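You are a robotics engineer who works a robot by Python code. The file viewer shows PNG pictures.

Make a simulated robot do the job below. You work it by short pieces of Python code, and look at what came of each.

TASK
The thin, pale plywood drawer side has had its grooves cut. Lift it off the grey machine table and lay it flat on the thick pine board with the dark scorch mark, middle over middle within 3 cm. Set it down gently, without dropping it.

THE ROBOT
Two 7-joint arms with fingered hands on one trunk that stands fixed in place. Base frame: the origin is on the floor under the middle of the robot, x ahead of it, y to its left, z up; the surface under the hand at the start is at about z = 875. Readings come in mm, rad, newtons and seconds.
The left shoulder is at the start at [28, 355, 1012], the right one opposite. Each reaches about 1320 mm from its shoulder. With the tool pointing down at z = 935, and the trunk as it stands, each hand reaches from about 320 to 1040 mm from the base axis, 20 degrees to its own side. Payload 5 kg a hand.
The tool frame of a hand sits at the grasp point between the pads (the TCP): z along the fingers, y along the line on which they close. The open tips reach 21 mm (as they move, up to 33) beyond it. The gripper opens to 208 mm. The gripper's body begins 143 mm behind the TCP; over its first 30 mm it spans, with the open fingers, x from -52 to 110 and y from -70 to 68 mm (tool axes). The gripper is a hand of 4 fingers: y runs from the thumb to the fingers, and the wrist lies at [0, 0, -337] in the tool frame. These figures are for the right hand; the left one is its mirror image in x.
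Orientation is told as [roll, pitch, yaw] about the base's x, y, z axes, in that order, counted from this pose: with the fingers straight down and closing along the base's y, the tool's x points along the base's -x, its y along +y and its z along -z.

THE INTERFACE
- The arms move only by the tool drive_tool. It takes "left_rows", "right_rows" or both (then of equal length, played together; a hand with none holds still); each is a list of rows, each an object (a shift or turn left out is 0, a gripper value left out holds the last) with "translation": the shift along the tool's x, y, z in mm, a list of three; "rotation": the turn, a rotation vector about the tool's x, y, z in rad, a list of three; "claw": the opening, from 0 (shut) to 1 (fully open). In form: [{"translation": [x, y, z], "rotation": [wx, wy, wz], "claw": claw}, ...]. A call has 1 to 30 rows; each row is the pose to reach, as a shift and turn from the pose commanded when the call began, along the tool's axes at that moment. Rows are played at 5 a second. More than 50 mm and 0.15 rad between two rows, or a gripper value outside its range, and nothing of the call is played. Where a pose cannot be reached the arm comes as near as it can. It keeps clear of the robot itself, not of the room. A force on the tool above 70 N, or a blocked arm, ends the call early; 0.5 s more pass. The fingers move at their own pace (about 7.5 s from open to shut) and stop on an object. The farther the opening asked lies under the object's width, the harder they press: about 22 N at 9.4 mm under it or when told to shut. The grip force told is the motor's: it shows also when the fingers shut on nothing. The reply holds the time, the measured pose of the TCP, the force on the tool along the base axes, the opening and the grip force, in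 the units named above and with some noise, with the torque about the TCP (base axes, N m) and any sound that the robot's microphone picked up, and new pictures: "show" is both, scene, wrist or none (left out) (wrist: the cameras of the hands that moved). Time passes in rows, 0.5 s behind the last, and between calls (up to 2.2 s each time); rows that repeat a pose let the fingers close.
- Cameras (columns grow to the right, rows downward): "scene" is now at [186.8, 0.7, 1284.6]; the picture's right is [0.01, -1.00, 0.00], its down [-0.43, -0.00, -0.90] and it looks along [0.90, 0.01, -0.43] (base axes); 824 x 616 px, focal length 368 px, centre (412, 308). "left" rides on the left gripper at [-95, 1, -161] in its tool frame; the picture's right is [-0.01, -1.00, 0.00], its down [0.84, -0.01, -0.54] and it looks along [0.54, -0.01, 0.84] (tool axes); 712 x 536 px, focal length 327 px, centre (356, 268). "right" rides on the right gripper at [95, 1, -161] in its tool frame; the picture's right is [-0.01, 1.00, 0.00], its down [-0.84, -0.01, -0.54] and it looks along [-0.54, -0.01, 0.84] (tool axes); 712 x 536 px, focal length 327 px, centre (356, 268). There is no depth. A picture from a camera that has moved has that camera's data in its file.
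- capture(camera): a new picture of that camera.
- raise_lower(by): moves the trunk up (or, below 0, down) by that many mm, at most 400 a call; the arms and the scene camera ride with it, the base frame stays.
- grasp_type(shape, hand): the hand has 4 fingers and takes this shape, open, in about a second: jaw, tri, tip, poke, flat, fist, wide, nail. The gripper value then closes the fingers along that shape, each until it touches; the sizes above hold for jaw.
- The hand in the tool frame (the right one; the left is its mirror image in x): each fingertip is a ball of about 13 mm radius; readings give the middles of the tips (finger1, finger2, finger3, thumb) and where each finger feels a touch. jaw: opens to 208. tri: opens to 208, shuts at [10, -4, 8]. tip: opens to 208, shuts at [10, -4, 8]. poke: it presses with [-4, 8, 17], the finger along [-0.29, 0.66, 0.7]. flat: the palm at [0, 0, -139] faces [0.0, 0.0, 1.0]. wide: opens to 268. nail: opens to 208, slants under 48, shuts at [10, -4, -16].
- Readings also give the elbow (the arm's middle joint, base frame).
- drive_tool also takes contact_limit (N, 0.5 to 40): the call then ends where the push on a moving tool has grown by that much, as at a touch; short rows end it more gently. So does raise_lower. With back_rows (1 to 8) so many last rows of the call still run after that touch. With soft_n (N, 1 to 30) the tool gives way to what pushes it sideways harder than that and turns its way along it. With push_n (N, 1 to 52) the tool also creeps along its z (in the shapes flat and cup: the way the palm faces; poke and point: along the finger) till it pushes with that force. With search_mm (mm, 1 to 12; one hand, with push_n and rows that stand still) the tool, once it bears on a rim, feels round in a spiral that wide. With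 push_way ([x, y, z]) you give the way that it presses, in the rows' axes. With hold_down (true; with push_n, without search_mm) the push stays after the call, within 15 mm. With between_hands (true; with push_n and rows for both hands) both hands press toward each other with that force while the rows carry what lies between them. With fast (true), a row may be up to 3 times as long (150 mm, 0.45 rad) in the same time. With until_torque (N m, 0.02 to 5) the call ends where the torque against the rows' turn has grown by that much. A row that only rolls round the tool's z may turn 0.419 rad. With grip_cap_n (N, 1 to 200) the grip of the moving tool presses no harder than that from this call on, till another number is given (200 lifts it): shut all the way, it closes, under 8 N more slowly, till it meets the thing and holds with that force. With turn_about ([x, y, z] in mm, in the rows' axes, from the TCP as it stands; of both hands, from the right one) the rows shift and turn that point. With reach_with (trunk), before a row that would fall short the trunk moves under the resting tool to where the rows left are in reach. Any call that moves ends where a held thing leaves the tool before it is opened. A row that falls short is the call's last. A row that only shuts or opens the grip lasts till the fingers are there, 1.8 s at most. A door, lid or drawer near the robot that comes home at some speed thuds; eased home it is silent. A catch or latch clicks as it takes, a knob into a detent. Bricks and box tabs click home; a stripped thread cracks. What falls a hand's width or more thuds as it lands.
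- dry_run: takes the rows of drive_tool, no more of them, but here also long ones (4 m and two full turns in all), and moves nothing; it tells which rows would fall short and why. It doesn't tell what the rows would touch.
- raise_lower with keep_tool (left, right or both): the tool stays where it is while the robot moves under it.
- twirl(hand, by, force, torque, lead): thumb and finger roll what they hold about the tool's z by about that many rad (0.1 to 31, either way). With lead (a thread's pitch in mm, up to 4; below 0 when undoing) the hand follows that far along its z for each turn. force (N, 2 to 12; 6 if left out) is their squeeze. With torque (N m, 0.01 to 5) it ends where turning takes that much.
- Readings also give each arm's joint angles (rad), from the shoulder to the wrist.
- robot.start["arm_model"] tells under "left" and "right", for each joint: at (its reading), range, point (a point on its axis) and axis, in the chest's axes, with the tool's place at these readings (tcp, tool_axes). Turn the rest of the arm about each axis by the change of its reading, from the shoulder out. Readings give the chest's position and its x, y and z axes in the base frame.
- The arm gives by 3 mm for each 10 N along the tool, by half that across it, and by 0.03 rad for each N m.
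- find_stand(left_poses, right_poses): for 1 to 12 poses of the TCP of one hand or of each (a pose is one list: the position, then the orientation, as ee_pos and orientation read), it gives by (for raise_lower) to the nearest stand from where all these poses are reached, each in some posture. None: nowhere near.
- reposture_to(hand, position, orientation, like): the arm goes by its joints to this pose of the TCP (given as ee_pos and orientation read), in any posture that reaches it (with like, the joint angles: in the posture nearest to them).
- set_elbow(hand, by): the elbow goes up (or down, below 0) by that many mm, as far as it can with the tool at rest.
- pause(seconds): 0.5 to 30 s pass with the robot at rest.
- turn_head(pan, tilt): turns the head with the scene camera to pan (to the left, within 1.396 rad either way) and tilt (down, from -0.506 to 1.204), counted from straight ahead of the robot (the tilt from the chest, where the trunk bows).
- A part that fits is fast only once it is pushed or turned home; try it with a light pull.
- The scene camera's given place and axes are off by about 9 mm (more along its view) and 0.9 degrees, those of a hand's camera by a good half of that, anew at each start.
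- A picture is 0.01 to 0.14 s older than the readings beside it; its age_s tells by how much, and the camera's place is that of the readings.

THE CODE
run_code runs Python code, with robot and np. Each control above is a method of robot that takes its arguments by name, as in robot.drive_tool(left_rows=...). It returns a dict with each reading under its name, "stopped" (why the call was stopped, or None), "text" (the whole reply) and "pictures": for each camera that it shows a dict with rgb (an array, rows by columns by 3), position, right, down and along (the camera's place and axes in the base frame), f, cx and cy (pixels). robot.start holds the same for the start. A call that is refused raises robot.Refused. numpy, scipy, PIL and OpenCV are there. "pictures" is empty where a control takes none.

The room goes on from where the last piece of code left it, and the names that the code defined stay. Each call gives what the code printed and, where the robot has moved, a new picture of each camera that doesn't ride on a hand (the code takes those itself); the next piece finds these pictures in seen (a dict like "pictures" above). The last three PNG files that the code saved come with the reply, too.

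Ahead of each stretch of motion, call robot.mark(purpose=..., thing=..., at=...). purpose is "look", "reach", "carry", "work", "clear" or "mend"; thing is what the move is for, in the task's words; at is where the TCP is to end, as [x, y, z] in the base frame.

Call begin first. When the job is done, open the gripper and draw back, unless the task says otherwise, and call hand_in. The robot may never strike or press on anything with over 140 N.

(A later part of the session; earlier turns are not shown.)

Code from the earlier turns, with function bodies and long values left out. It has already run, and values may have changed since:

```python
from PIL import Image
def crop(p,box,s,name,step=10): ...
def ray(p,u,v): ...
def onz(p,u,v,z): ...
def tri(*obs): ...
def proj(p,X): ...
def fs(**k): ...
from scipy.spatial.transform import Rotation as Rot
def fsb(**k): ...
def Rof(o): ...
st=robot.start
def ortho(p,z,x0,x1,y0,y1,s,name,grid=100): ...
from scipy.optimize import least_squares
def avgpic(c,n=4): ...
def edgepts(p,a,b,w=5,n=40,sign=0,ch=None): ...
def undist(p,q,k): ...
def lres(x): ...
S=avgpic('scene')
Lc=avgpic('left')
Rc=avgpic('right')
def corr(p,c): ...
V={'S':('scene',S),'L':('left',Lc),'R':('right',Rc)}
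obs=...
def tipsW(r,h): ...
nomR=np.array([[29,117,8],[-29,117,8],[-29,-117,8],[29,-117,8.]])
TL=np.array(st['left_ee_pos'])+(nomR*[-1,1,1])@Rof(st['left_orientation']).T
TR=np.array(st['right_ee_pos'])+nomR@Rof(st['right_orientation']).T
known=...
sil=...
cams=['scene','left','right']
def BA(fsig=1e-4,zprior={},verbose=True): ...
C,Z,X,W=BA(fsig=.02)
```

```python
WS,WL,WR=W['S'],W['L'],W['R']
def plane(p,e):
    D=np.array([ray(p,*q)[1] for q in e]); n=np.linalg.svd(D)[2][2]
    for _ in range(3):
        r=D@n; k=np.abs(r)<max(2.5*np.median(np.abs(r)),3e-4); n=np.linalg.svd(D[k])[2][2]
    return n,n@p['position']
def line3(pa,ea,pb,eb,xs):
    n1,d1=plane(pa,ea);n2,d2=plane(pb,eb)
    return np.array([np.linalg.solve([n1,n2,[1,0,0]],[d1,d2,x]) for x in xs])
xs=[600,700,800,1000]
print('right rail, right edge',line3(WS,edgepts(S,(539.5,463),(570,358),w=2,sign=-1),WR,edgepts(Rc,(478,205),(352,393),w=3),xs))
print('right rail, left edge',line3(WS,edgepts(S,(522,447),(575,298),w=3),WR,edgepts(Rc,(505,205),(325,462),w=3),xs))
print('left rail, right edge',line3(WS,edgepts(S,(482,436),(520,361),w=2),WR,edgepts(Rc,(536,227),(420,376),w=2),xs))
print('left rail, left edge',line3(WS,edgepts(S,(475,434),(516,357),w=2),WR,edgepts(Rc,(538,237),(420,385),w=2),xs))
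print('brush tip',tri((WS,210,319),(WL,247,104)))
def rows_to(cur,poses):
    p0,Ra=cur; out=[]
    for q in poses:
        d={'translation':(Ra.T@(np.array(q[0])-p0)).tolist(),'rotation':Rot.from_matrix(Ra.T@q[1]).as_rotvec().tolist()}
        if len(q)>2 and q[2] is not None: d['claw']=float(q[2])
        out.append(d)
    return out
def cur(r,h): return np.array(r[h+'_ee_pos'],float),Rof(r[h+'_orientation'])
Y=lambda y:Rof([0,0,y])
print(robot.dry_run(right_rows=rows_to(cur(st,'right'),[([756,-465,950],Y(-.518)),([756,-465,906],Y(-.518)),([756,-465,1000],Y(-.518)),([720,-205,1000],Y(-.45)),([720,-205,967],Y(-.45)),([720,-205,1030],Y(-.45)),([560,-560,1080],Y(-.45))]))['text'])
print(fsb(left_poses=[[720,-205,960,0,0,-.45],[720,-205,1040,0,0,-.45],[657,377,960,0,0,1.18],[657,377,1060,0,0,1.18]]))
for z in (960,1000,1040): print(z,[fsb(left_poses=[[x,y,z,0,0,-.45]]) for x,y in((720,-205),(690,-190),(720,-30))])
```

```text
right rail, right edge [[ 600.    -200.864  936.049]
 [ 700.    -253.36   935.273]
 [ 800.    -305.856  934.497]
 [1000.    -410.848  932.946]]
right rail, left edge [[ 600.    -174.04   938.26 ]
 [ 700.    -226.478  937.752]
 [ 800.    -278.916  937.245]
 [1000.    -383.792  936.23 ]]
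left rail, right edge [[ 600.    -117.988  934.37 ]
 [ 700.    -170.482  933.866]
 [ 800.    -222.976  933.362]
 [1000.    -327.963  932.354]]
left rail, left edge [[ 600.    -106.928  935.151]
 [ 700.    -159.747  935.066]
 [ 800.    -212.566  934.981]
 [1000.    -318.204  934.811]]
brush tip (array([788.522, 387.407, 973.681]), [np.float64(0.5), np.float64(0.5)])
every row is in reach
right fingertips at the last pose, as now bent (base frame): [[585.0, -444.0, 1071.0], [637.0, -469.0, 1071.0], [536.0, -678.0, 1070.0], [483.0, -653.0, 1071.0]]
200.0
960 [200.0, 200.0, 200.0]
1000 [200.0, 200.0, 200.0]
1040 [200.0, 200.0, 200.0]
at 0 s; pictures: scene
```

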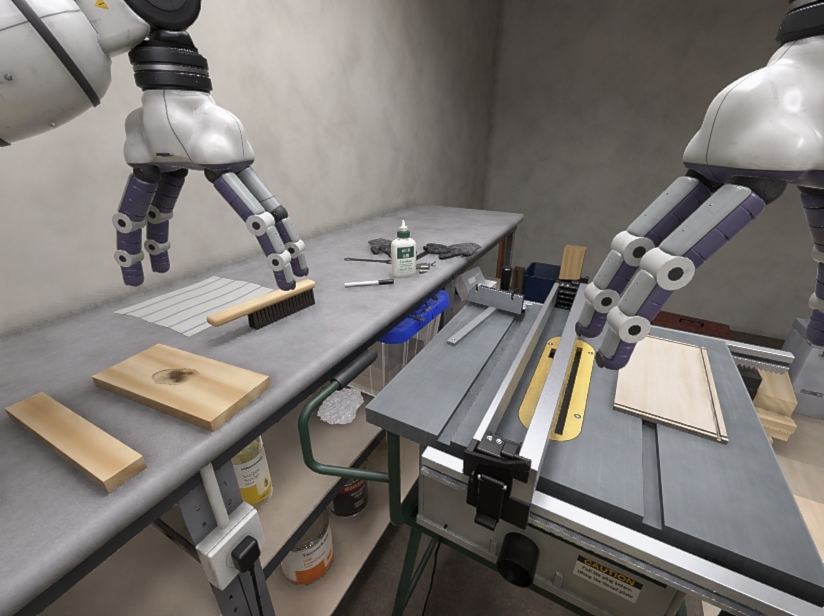

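```python
from scipy.optimize import minimize
AM=st['arm_model']; CA=np.array(st['chest axes']).T; CP=np.array(st['chest position'])
def fk(h,q,dz=0):
    m=AM[h]; R=np.eye(3); t=np.zeros(3); pts=[]
    for i in range(7):
        p=np.array(m['point'][i]); a=np.array(m['axis'][i]); a=a/np.linalg.norm(a)
        pts.append(R@p+t)
        Ri=Rot.from_rotvec(a*(q[i]-m['at'][i])).as_matrix()
        t=R@(p-Ri@p)+t; R=R@Ri
    o=CP+[0,0,dz]
    return CA@(R@np.array(m['tcp'])+t)+o, CA@R@np.array(m['tool_axes']).T, np.array(pts)@CA.T+o
for h in('left','right'): print(fk(h,st[h+'_joint angles'])[:2],st[h+'_ee_pos'])
def margin(h,p,R,dz,q0=None):
    rg=np.array(AM[h]['range']); q0=np.array(q0 if q0 is not None else st[h+'_joint angles'])
    def eq(x):
        a,B,_=fk(h,x[:7],dz); return np.r_[(a-p)/300,Rot.from_matrix(B@R.T).as_rotvec()]
    f=minimize(lambda x:-x[7],np.r_[q0,0],jac=lambda x:np.r_[np.zeros(7),-1],method='SLSQP',constraints=[{'type':'eq','fun':eq},{'type':'ineq','fun':lambda x:np.r_[x[:7]-rg[:,0]-x[7],rg[:,1]-x[:7]-x[7]]}],options={'maxiter':60})
    return (round(f.x[7],3),f.x[:7].round(2)) if np.abs(eq(f.x)).max()<2e-3 else None
for dz in(0,100,150,200,225):
    print('dz',dz)
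    for h,p,y in(('left',[690,-201,958],-.48),('left',[720,-35,906],-.48),('left',[657,377,960],1.18),('right',[756,-465,906],-.52),('right',[690,-201,990],-.48),('right',[620,285,968],1.18)):
        print('  ',h,p,margin(h,np.array(p),Y(y),dz))
```

```text
(array([ 715.6  ,  305.981, 1100.311]), array([[-0.998,  0.062, -0.001],
       [ 0.062,  0.998, -0.001],
       [ 0.001, -0.001, -1.   ]])) [715.2, 307.3, 1102.1]
(array([ 487.16 , -300.143, 1112.252]), array([[-0.998,  0.064, -0.002],
       [ 0.064,  0.998, -0.001],
       [ 0.002, -0.001, -1.   ]])) [486.6, -298.0, 1114.0]
dz 0
   left [690, -201, 958] (np.float64(0.191), array([ 2.01, -0.21, -1.57,  0.93, -1.2 ,  1.74, -0.88]))
   left [720, -35, 906] (np.float64(0.501), array([ 2.12,  0.1 , -1.87,  1.29, -1.01,  1.51, -0.95]))
   left [657, 377, 960] (np.float64(0.441), array([ 2.42,  0.78, -2.12,  1.73, -1.01,  1.57,  0.4 ]))
   right [756, -465, 906] (np.float64(0.445), array([ 2.26,  0.78, -2.12,  1.49,  2.02, -1.56, -0.48]))
   right [690, -201, 990] (np.float64(0.495), array([ 2.38,  0.46, -2.07,  1.56,  2.26, -1.51, -0.19]))
   right [620, 285, 968] (np.float64(0.045), array([ 2.06, -0.36, -1.57,  0.86,  2.01, -1.72, -1.5 ]))
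dz 100
   left [690, -201, 958] (np.float64(0.23), array([ 1.87, -0.17, -1.57,  1.06, -1.31,  1.66, -0.81]))
   left [720, -35, 906] (np.float64(0.536), array([ 1.95,  0.13, -1.8 ,  1.38, -1.2 ,  1.47, -0.87]))
   left [657, 377, 960] (np.float64(0.51), array([ 2.25,  0.85, -2.06,  1.83, -1.16,  1.5 ,  0.48]))
   right [756, -465, 906] (np.float64(0.519), array([ 2.1 ,  0.84, -2.05,  1.56,  1.9 , -1.49, -0.42]))
   right [690, -201, 990] (np.float64(0.563), array([ 2.23,  0.52, -2.  ,  1.67,  2.1 , -1.44, -0.09]))
   right [620, 285, 968] (np.float64(0.084), array([ 1.92, -0.32, -1.57,  1.01,  1.88, -1.65, -1.41]))
dz 150
   left [690, -201, 958] (np.float64(0.241), array([ 1.8 , -0.16, -1.57,  1.1 , -1.38,  1.63, -0.78]))
   left [720, -35, 906] (np.float64(0.546), array([ 1.86,  0.14, -1.77,  1.4 , -1.29,  1.46, -0.84]))
   left [657, 377, 960] (np.float64(0.542), array([ 2.16,  0.87, -2.02,  1.87, -1.24,  1.47,  0.51]))
   right [756, -465, 906] (np.float64(0.556), array([ 2.01,  0.86, -2.01,  1.59,  1.84, -1.45, -0.4 ]))
   right [690, -201, 990] (np.float64(0.591), array([ 2.14,  0.54, -1.97,  1.71,  2.02, -1.42, -0.05]))
   right [620, 285, 968] (np.float64(0.094), array([ 1.84, -0.31, -1.57,  1.05,  1.81, -1.62, -1.39]))
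dz 200
   left [690, -201, 958] (np.float64(0.248), array([ 1.73, -0.15, -1.57,  1.13, -1.45,  1.61, -0.77]))
   left [720, -35, 906] (np.float64(0.553), array([ 1.77,  0.15, -1.74,  1.41, -1.38,  1.45, -0.82]))
   left [657, 377, 960] (np.float64(0.573), array([ 2.06,  0.89, -1.99,  1.89, -1.31,  1.43,  0.53]))
   right [756, -465, 906] (np.float64(0.592), array([ 1.92,  0.87, -1.97,  1.6 ,  1.77, -1.42, -0.38]))
   right [690, -201, 990] (np.float64(0.615), array([ 2.06,  0.55, -1.95,  1.74,  1.94, -1.39, -0.01]))
   right [620, 285, 968] (np.float64(0.101), array([ 1.76, -0.3 , -1.57,  1.08,  1.73, -1.6 , -1.36]))
dz 225
   left [690, -201, 958] (np.float64(0.251), array([ 1.69, -0.15, -1.57,  1.14, -1.48,  1.6 , -0.76]))
   left [720, -35, 906] (np.float64(0.555), array([ 1.73,  0.15, -1.73,  1.41, -1.42,  1.45, -0.81]))
   left [657, 377, 960] (np.float64(0.588), array([ 2.01,  0.89, -1.98,  1.9 , -1.35,  1.42,  0.54]))
   right [756, -465, 906] (np.float64(0.61), array([ 1.88,  0.88, -1.96,  1.6 ,  1.74, -1.4 , -0.38]))
   right [690, -201, 990] (np.float64(0.627), array([ 2.01,  0.56, -1.94,  1.75,  1.89, -1.38,  0.  ]))
   right [620, 285, 968] (np.float64(0.103), array([ 1.72, -0.3 , -1.57,  1.09,  1.69, -1.59, -1.36]))
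at 0 s; pictures: none, as the robot has not moved
```

```python
print(robot.dry_run(left_rows=rows_to(cur(st,'left'),[([715,200,1080],Y(-.2)),([710,100,1060],Y(-.3)),([705,0,1040],Y(-.4)),([700,-100,1030],Y(-.48)),([690,-201,1010],Y(-.48)),([690,-201,958],Y(-.48)),([690,-201,1010],Y(-.48)),([650,100,1030],Y(.6)),([657,377,1000],Y(1.18)),([657,377,960],Y(1.18))]))['text'])
print()
print(robot.dry_run(left_rows=rows_to(cur(st,'left'),[([715,200,1080],Y(-.2)),([710,100,1060],Y(-.3)),([720,-35,1000],Y(-.48)),([720,-35,906],Y(-.48))]))['text'])
print()
rp=[([756,-465,950],Y(-.518)),([700,-200,1010],Y(0)),([650,0,1010],Y(.6)),([620,100,1000],Y(1.18)),([610,200,990],Y(1.18)),([620,250,980],Y(1.18)),([630,285,968],Y(1.18)),([635,310,968],Y(1.18)),([640,335,968],Y(1.18)),([650,360,968],Y(1.18)),([657,377,968],Y(1.18))]
print(robot.dry_run(right_rows=rows_to(cur(st,'right'),rp),left_rows=rows_to(cur(st,'left'),[([480,680,1100],Y(0))]*len(rp)))['text'])
```

```text
left hand would fall short: row 5, 7 (row 5: the arm would meet the robot's body; short by 7.0 mm and 0.0 rad; another posture of the arm reaches the last pose; with reach_with the robot looks for a place from which the rows are in reach)
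left fingertips at the last pose, as now bent (base frame): [[560.0, 448.0, 951.0], [538.0, 394.0, 951.0], [755.0, 305.0, 951.0], [777.0, 359.0, 951.0]]

every row is in reach
left fingertips at the last pose, as now bent (base frame): [[800.0, 55.0, 897.0], [749.0, 82.0, 897.0], [641.0, -126.0, 898.0], [693.0, -153.0, 898.0]]

left hand would fall short: row 1, 2, 3, 4, 5, 6, 7, 8, 9, 10, 11 (row 1: joint 1, 6 at its end (1 is at the shoulder); short by 18.0 mm and 0.0 rad; another posture of the arm reaches the last pose; with reach_with the robot looks for a place from which the rows are in reach)
right hand would fall short: row 6, 7, 8, 9, 10, 11 (row 6: the arm would meet the robot's body; short by 9.0 mm and 0.0 rad; no clear posture reaches the last pose from here; it does with the tool turned by [0.489, -0.192, 0.0] rad about the base axes; with reach_with the robot looks for a place from which the rows are in reach)
left fingertips at the last pose, as now bent (base frame): [[509.0, 796.0, 1090.0], [451.0, 796.0, 1090.0], [451.0, 562.0, 1091.0], [509.0, 562.0, 1091.0]]
right fingertips at the last pose, as now bent (base frame): [[539.0, 394.0, 960.0], [561.0, 447.0, 960.0], [776.0, 359.0, 960.0], [754.0, 305.0, 961.0]]
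at 0 s; pictures: scene
```

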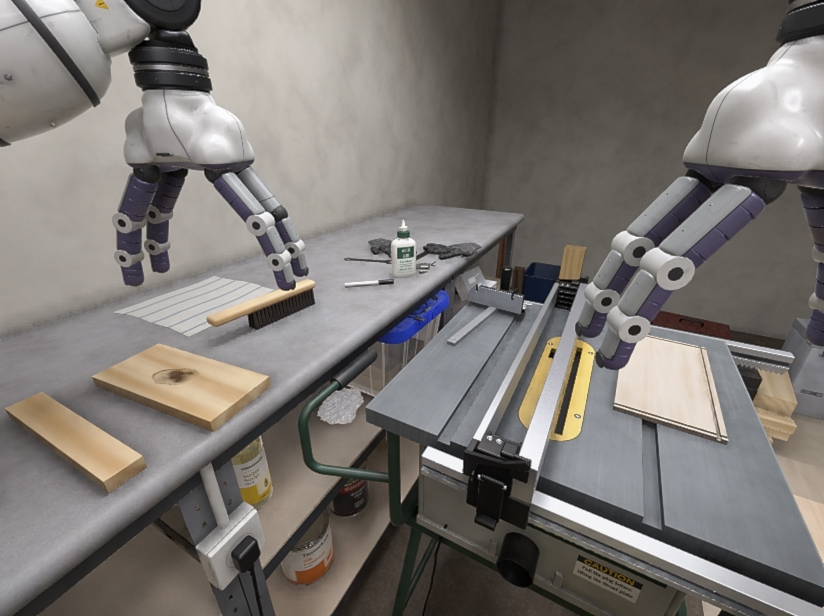

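```python
from scipy.interpolate import PchipInterpolator, CubicSpline
def path(c,wps,n,claw0=None):
    """smooth rows through waypoints [(pos,R,claw)] from the pose c, eased at both ends"""
    p0,Ra=c; Pn=[np.r_[p0,0,0,0,claw0 or 0]]
    for w in wps:
        Pn.append(np.r_[w[0],Rot.from_matrix(Ra.T@w[1]).as_rotvec(),w[2] if len(w)>2 else Pn[-1][6]])
    Pn=np.array(Pn,float); d=np.r_[0,np.cumsum(np.linalg.norm(np.diff(Pn*[1,1,1,250,250,250,200],axis=0),axis=1)+1e-6)]
    f=PchipInterpolator(d/d[-1],Pn); t=np.arange(1,n+1)/n; s=(1-np.cos(np.pi*t))/2
    return rows_to(c,[(v[:3],Ra@Rot.from_rotvec(v[3:6]).as_matrix(),None if claw0 is None else np.clip(v[6],0,1)) for v in f(s)])
print(robot.dry_run(left_rows=rows_to(cur(st,'left'),[([700,0,1040],Y(-.4)),([678,-195,1000],Y(-.48)),([678,-195,958],Y(-.48))]))['text'])
robot.mark(purpose='reach',thing='plywood drawer side',at=[756,-465,905])
r=robot.drive_tool(right_rows=path(cur(st,'right'),[([700,-431,1020],Y(-.45),.90),([756,-465,945],Y(-.518),.86)],14,1.0),show='both')
print(r['text'])
R1=avgpic('right');S1=avgpic('scene')
def save(p,n,s=2):
    im=Image.fromarray(p['rgb']); im.resize((im.width*s,im.height*s),Image.LANCZOS).save(n)
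save(R1,'a.png'); crop(S1,(560,240,780,460),5,'b.png')
```

```text
every row is in reach
left fingertips at the last pose, as now bent (base frame): [[759.0, -105.0, 950.0], [707.0, -78.0, 950.0], [599.0, -286.0, 950.0], [651.0, -313.0, 950.0]]
clock: 3.3
left_ee_pos: [715.2, 307.2, 1102.2]
left_orientation: [0.001, 0.0, -0.064]
left_contact_force: [0.4, -0.1, -0.2]
left_ft_torque: [0.03, 0.01, 0.0]
left_finger_gap: 207.7
left_gripper_force: 0.1
left_shape: jaw
left_fingertips: [[-29.2, 117.5, 8.0], [29.1, 116.9, 8.2], [28.3, -116.7, 9.0], [-29.1, -117.3, 7.4]]
left_joint angles: [2.094, 0.585, -1.471, 1.354, -1.218, 2.009, -0.764]
left_elbow: [419.0, 603.8, 1228.2]
right_ee_pos: [756.1, -465.0, 943.5]
right_orientation: [0.001, 0.001, -0.52]
right_contact_force: [0.6, -0.4, -0.5]
right_ft_torque: [0.02, -0.01, -0.01]
right_finger_gap: 177.7
right_gripper_force: 0.1
right_shape: jaw
right_fingertips: [[27.8, 101.8, 8.1], [-29.1, 101.7, 8.8], [-29.5, -101.6, 9.0], [29.2, -102.1, 8.8]]
right_joint angles: [2.173, 0.806, -1.913, 1.449, 1.946, -1.7, -0.452]
right_elbow: [353.4, -700.1, 1207.5]
right joints allow a turn about the tool's z of: [3.665, -2.618]
trunk travel left (down, up): [-390.0, 231.0]
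chest position: [7.9, -1.5, 1011.4]
chest axes: [[0.9996, 0.0, -0.0297], [0.0, 1.0, 0.0001], [0.0297, -0.0001, 0.9996]]
head pan, tilt: [0.007, 0.447]
at 3 s; pictures: scene, a.png, b.png
```

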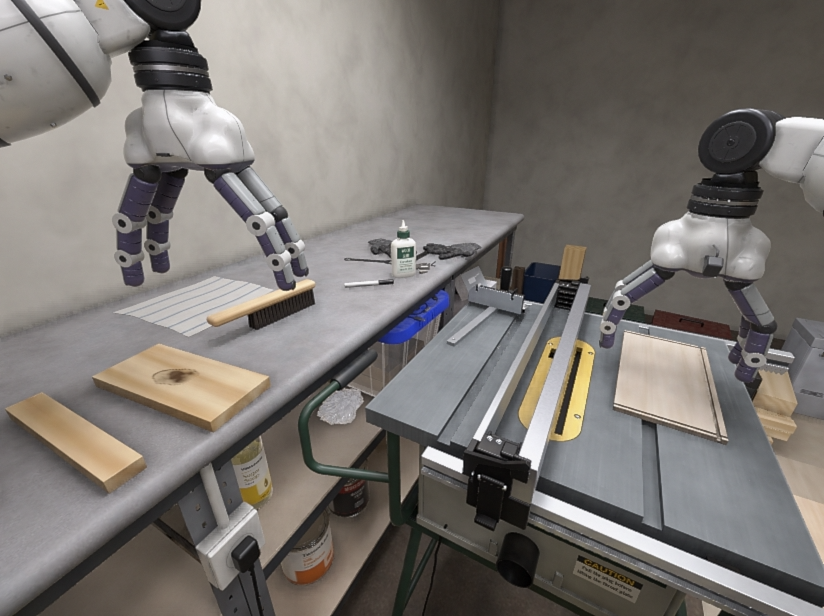

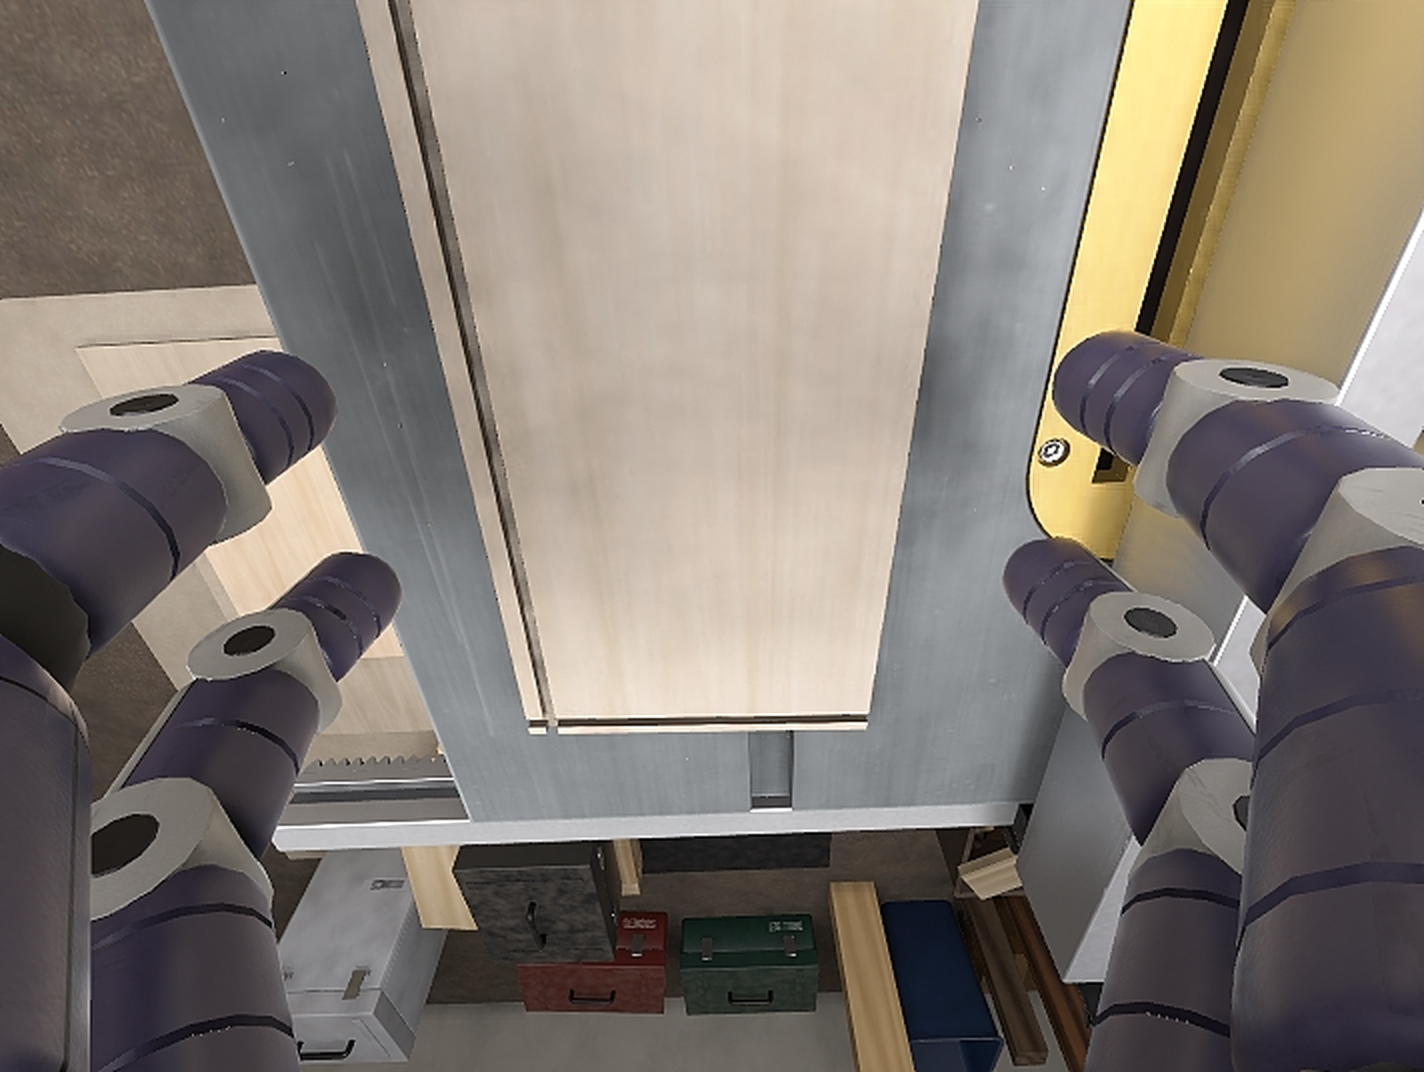

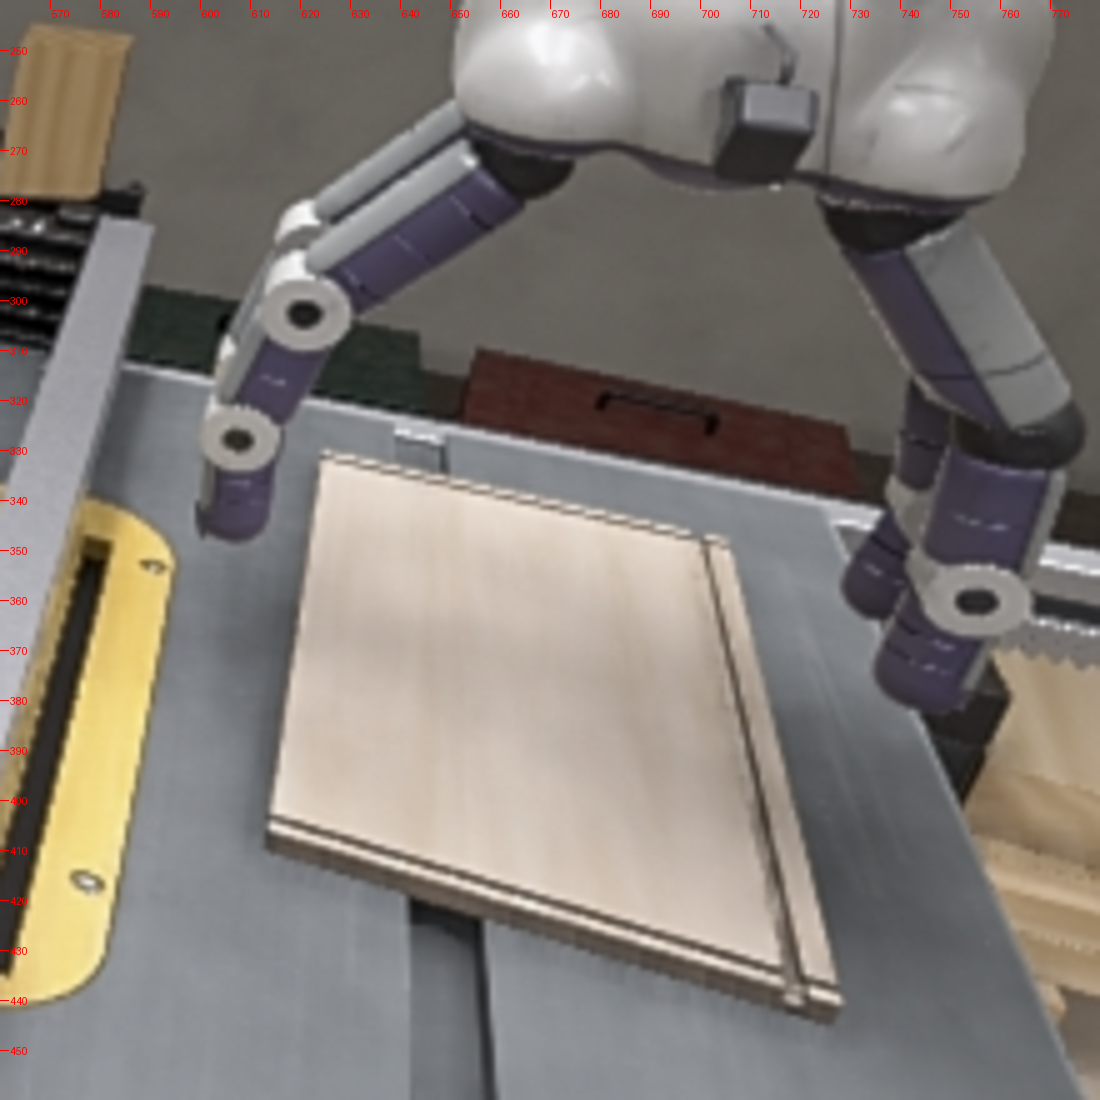

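```python
V['R1']=('right',R1)
obs['plyFR'][1]['R1']=(264.6,367.3); obs['plyFL'][1]['R1']=(433,364.6); obs['plyFL'][1]['S']=(624.2,330.2)
obs['scrF'][1]['R1']=(526.3,225.6); obs['tabFR'][1]['R1']=(234.8,410.5)
C,Z,X,W=BA(fsig=.02,verbose=False)
for n in('plyNL','plyNR','plyFR','plyFL','scrF','tabFR'): print(n,X[n].round(1),{k:(proj(W[k],X[n])-uv).round(1) for k,uv in obs[n][1].items()})
p0,Ra=cur(r,'right')
for a,b in(((180,6),(261,352)),((487,6),(435,352))):
    e=edgepts(R1,a,b,w=4,n=20,ch=[1,0,-1]); T=np.array([Ra.T@(onz(W['R1'],*q,Z['zp'])-p0) for q in e]); print(np.polyfit(T[:,0],T[:,1],1))
print(np.array([Ra.T@(X[n]-p0) for n in('plyNL','plyNR','plyFR','plyFL')]))
```

```text
cost 21.70240413482373
{'scene': array([ -2.962,  -0.539, -10.818,   0.003,  -0.   ,  -0.005,  -0.004]), 'left': array([ 0.869, -4.172,  1.618,  0.008,  0.012, -0.   ,  0.008]), 'right': array([ 5.503,  0.389, 15.059,  0.012, -0.004,  0.01 ,  0.002])}
{'zb': np.float64(918.4), 'zf': np.float64(939.5), 'zp': np.float64(888.8), 'zq': np.float64(937.3), 'zs': np.float64(937.7), 'zt': np.float64(880.6)}
plyNL [ 654.  -324.1  888.7] {'S': array([ 0.3, -0.1]), 'R': array([0.2, 0.2])}
plyNR [ 578.9 -454.   888.8] {'S': array([-0.1, -0. ]), 'R': array([-0.1, -0.2])}
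plyFR [ 838.2 -604.2  888.9] {'S': array([-0.3,  0.5]), 'R': array([ 0.1, -0.2]), 'R1': array([-0.1,  0.2])}
plyFL [ 913.4 -474.3  888.8] {'R': array([-0.1, -0.2]), 'R1': array([0.1, 0. ]), 'S': array([ 0. , -0.3])}
scrF [ 827.8 -363.2  880.7] {'S': array([0., 0.]), 'R': array([ 0.3, -0.1]), 'R1': array([-0.1,  0.1])}
tabFR [ 878.1 -678.5  880.7] {'S': array([ 0.2, -0.1]), 'R': array([-0.5,  0.7]), 'R1': array([ 0.3, -0.5])}
[  0.008 -78.797]
[ 0.007 71.427]
[[ 158.545   71.506   55.04 ]
 [ 159.227  -78.543   54.781]
 [-140.48   -80.089   54.42 ]
 [-141.22    70.029   54.678]]
at 3 s; pictures: none, as the robot has not moved
```

```python
def brief(r,h):
    print('stopped:',r['stopped'])
    for l in r['text'].split('\n'):
        if not l.startswith(('left' if h=='right' else 'right','trunk','chest','head')) : print(l)
rows=[]
zs=[3,8,13,18,23,27,31,34,36,38,39.5,41,42.5,44,45.5,47,48.5,50]
for z in zs:
    f=min(1,z/23)
    rows.append({'translation':[9*f,-3.8*f,z],'rotation':[0,0,.007*f],'claw':.86-.05*f})
robot.mark(purpose='reach',thing='plywood drawer side',at=[746,-464,902])
r=robot.drive_tool(right_rows=rows,contact_limit=3,show='wrist')
brief(r,'right'); save(r['pictures']['right'],'a.png')
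crop(avgpic('scene'),(590,290,770,460),6,'b.png')
```

```text
stopped: stopped in row 15 (right hand): the force on the tool changed by as much as was asked; the commanded pose now lies on the row's line, as far along as the tool got
clock: 6.8
right_ee_pos: [747.0, -463.5, 902.3]
right_orientation: [0.003, -0.001, -0.52]
right_contact_force: [-0.3, -0.7, 1.0]
right_ft_torque: [-0.06, 0.03, -0.02]
right_finger_gap: 167.4
right_gripper_force: 0.0
right_shape: jaw
right_fingertips: [[28.6, 97.5, 8.4], [-28.9, 96.7, 8.0], [-29.1, -97.0, 8.7], [29.1, -98.0, 9.6]]
right_touch: [-, -, [-26.5, -104.2, 21.9], -]
right_joint angles: [2.142, 0.843, -1.923, 1.522, 1.918, -1.649, -0.421]
right_elbow: [346.5, -708.7, 1187.7]
right joints allow a turn about the tool's z of: [3.491, -2.618]
stopped in row 15 (right hand): the force on the tool changed by as much as was asked; the commanded pose now lies on the row's line, as far along as the tool got
at 7 s; pictures: scene, a.png, b.png
```

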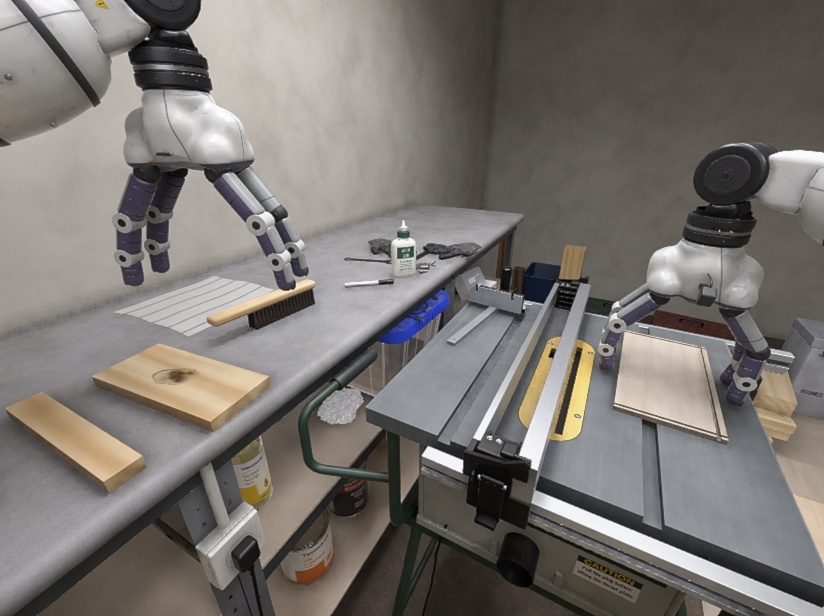

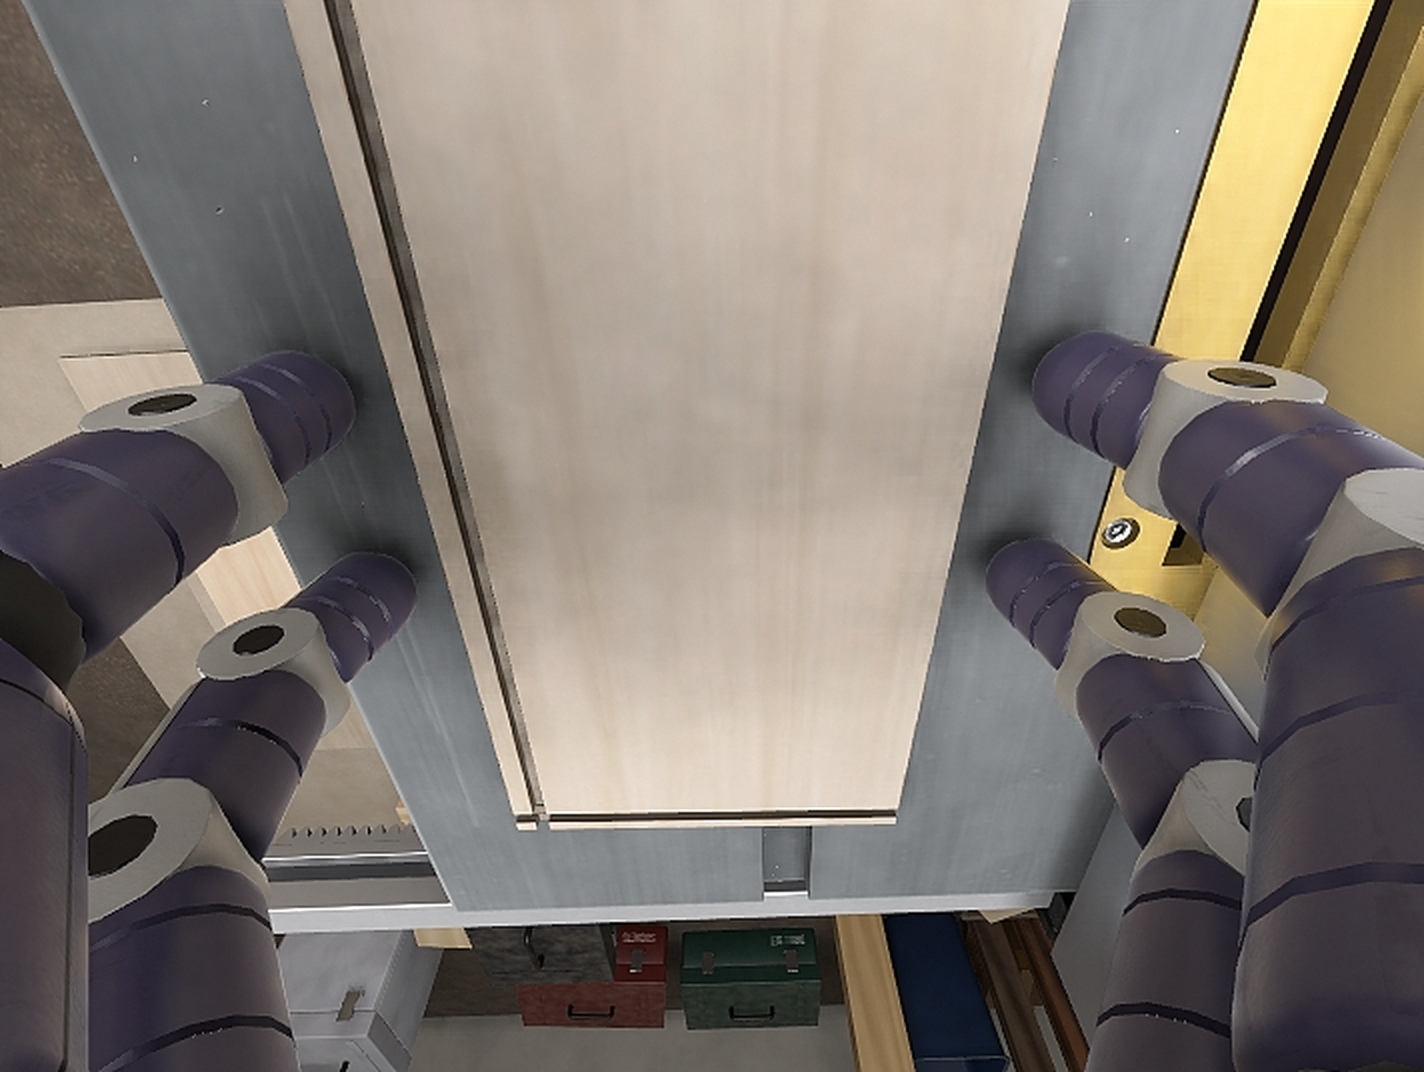

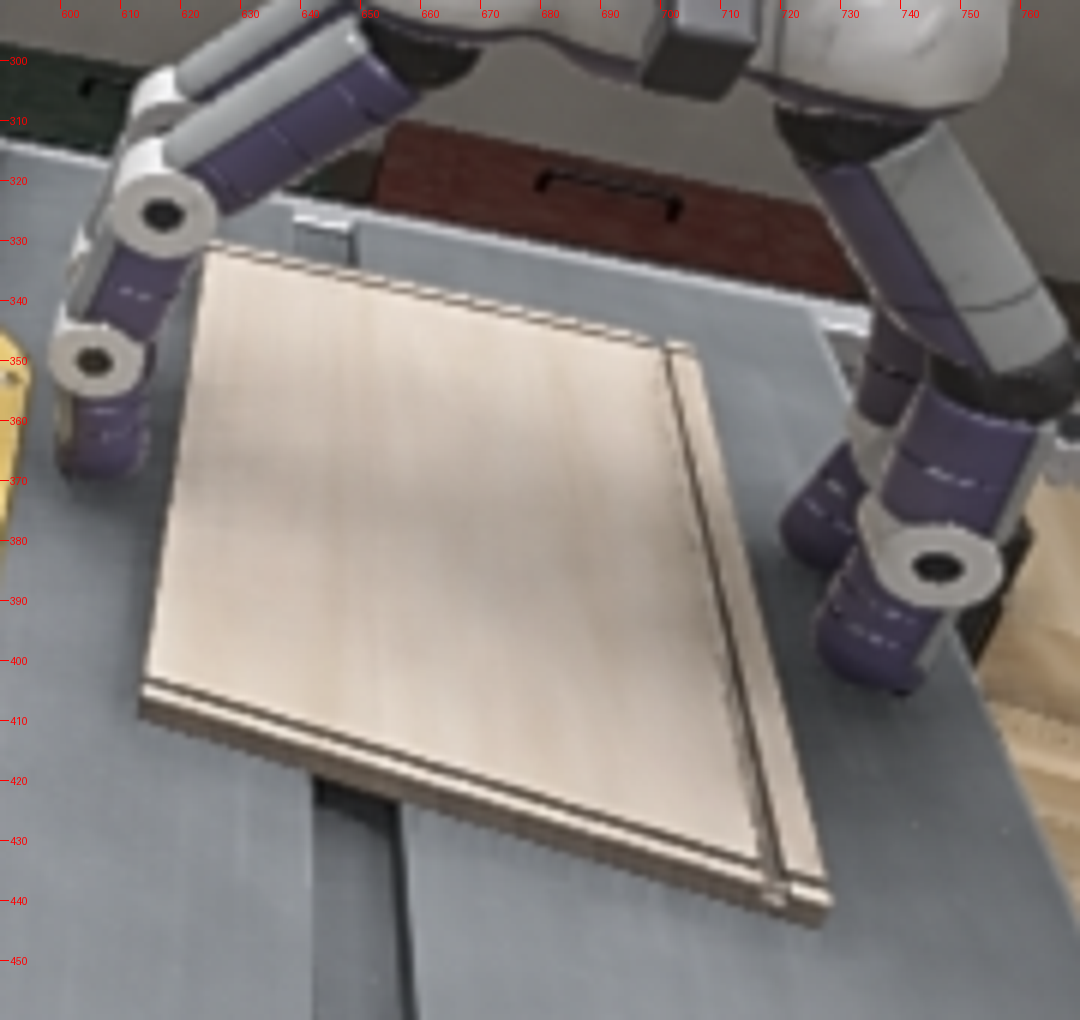

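```python
R2=avgpic('right')
robot.mark(purpose='reach',thing='plywood drawer side',at=[747,-464,901])
r=robot.drive_tool(right_rows=[{'claw':c} for c in(.78,.75,.72,.69,.66,.66)],push_n=4,grip_cap_n=16,show='wrist')
brief(r,'right'); save(r['pictures']['right'],'a.png'); R3=avgpic('right'); r3=r
crop(avgpic('scene'),(590,290,770,460),6,'b.png')
```

```text
stopped: None
clock: 8.5
right_ee_pos: [747.2, -464.2, 902.8]
right_orientation: [0.001, -0.001, -0.52]
right_contact_force: [-1.5, -1.5, 4.7]
right_mean force: [-0.24, -0.93, 4.97]
right_ft_torque: [-0.01, -0.01, 0.01]
right_finger_gap: 144.2
right_gripper_force: 5.1
right_shape: jaw
right_fingertips: [[28.6, 82.2, 8.7], [-29.0, 83.0, 8.6], [-28.6, -84.7, 8.2], [29.5, -85.5, 9.2]]
right_touch: [[30.3, 73.8, 14.7], [-29.3, 74.3, 14.7], [-30.2, -75.1, 13.9], [29.3, -76.0, 14.4]]
right_joint angles: [2.142, 0.841, -1.922, 1.52, 1.916, -1.651, -0.419]
right_elbow: [346.7, -713.9, 1188.7]
right joints allow a turn about the tool's z of: [3.491, -2.618]
at 9 s; pictures: scene, a.png, b.png
```

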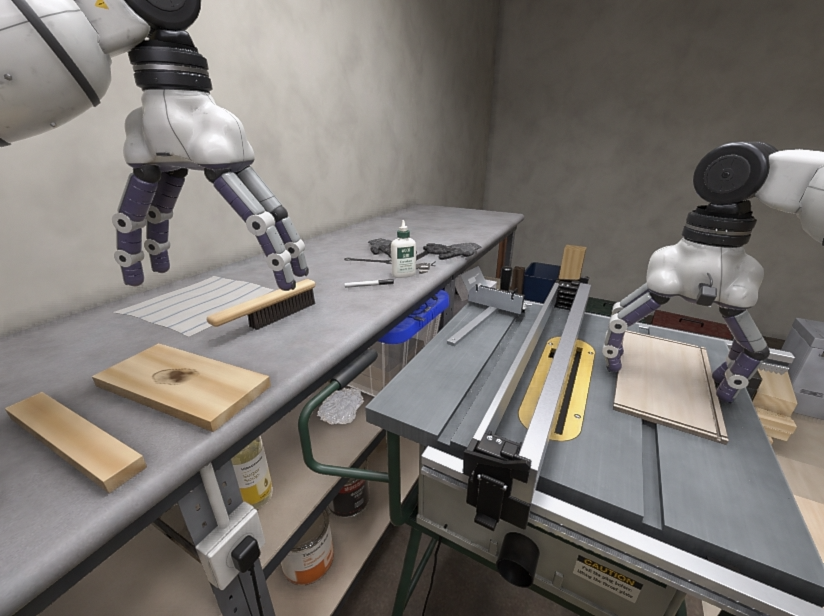

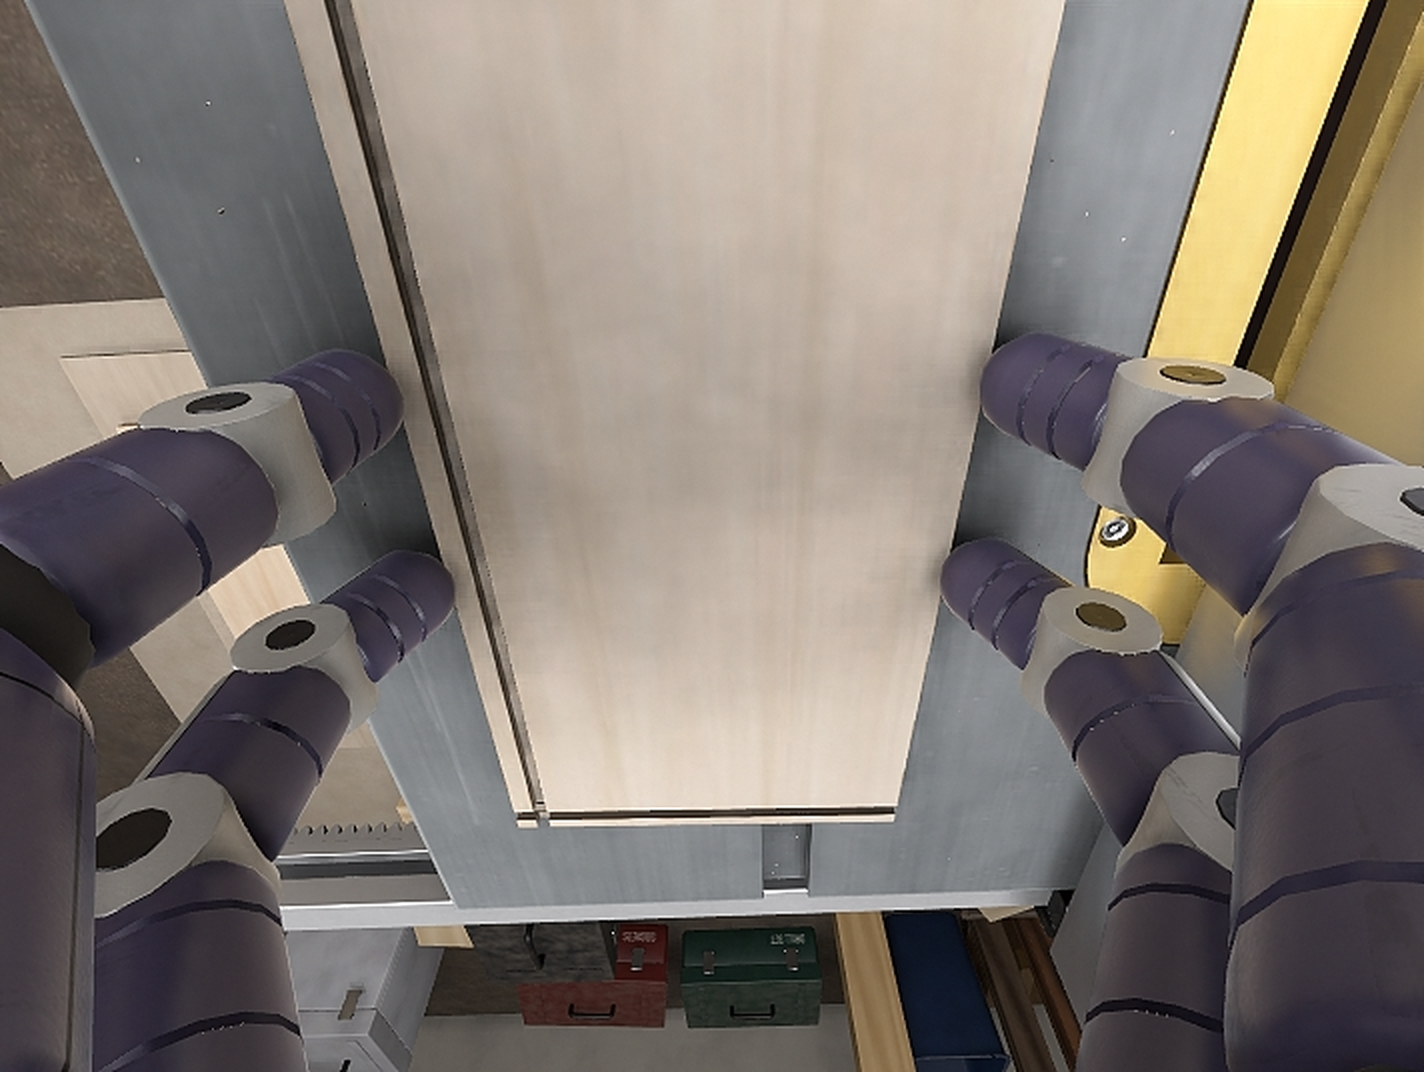

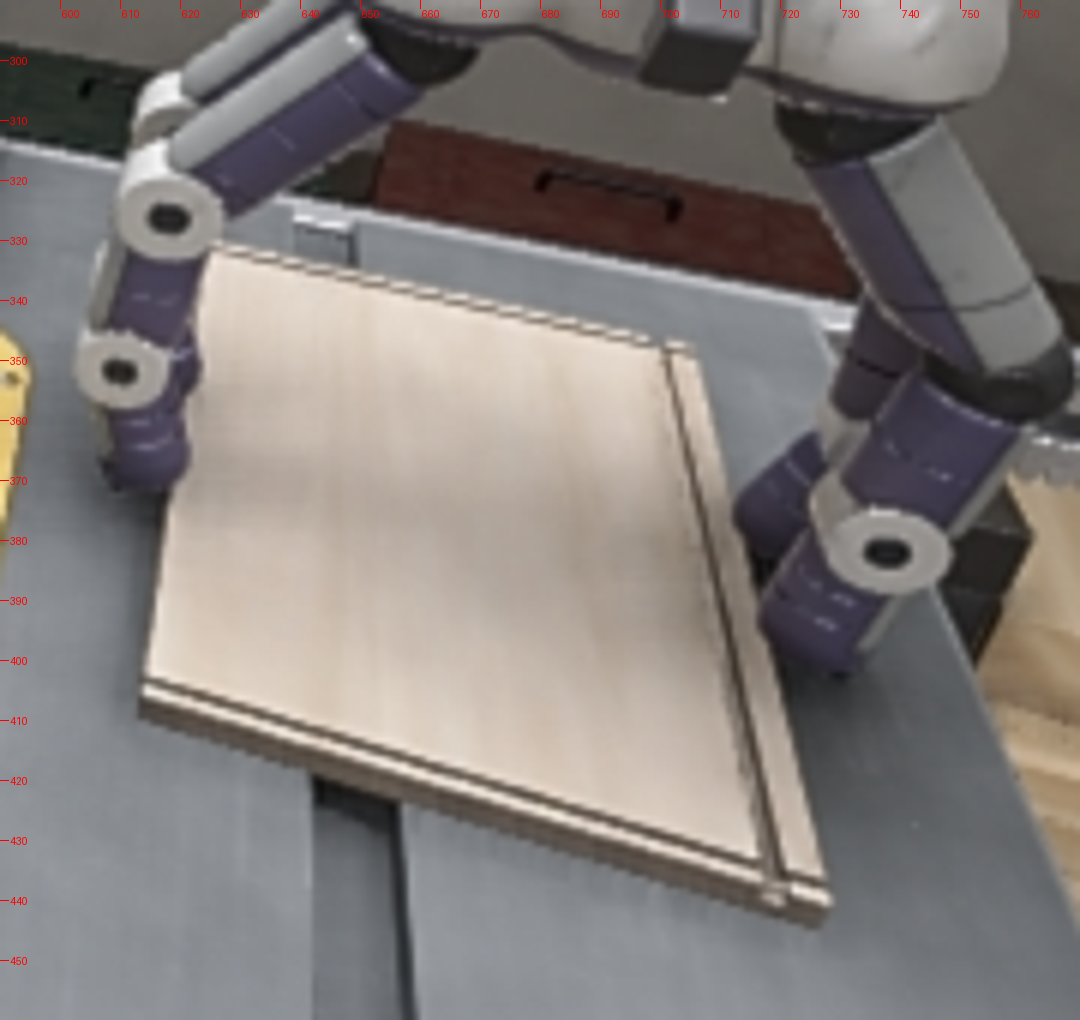

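```python
r=robot.drive_tool(right_rows=[{'claw':.6}],grip_cap_n=16)
brief(r,'right')
if r['right_gripper_force']>9 and r['right_finger_gap']>140:
    robot.mark(purpose='carry',thing='plywood drawer side',at=[678,-197,963])
    r=robot.drive_tool(right_rows=[{'translation':[0,0,-z]} for z in(2,5,9,13,16)],show='wrist')
    brief(r,'right')
R4=avgpic('right'); save(R4,'a.png')
crop(avgpic('scene'),(590,290,770,460),6,'b.png')
```

```text
stopped: None
clock: 8.9
right_ee_pos: [747.2, -464.3, 902.9]
right_orientation: [0.003, -0.001, -0.52]
right_contact_force: [0.7, -0.8, 5.2]
right_mean force: [-0.28, -0.73, 4.36]
right_ft_torque: [-0.04, 0.03, -0.06]
right_finger_gap: 144.2
right_gripper_force: 5.2
right_shape: jaw
right_fingertips: [[28.6, 82.2, 8.7], [-29.0, 83.0, 8.6], [-28.6, -84.7, 8.2], [29.5, -85.5, 9.2]]
right_touch: [[30.6, 73.7, 15.2], [-29.2, 74.4, 14.5], [-30.1, -76.0, 13.9], [29.0, -75.9, 14.0]]
right_joint angles: [2.142, 0.841, -1.922, 1.52, 1.918, -1.651, -0.419]
right_elbow: [346.7, -713.9, 1188.7]
right joints allow a turn about the tool's z of: [3.491, -2.618]
at 9 s; pictures: scene, a.png, b.png
```

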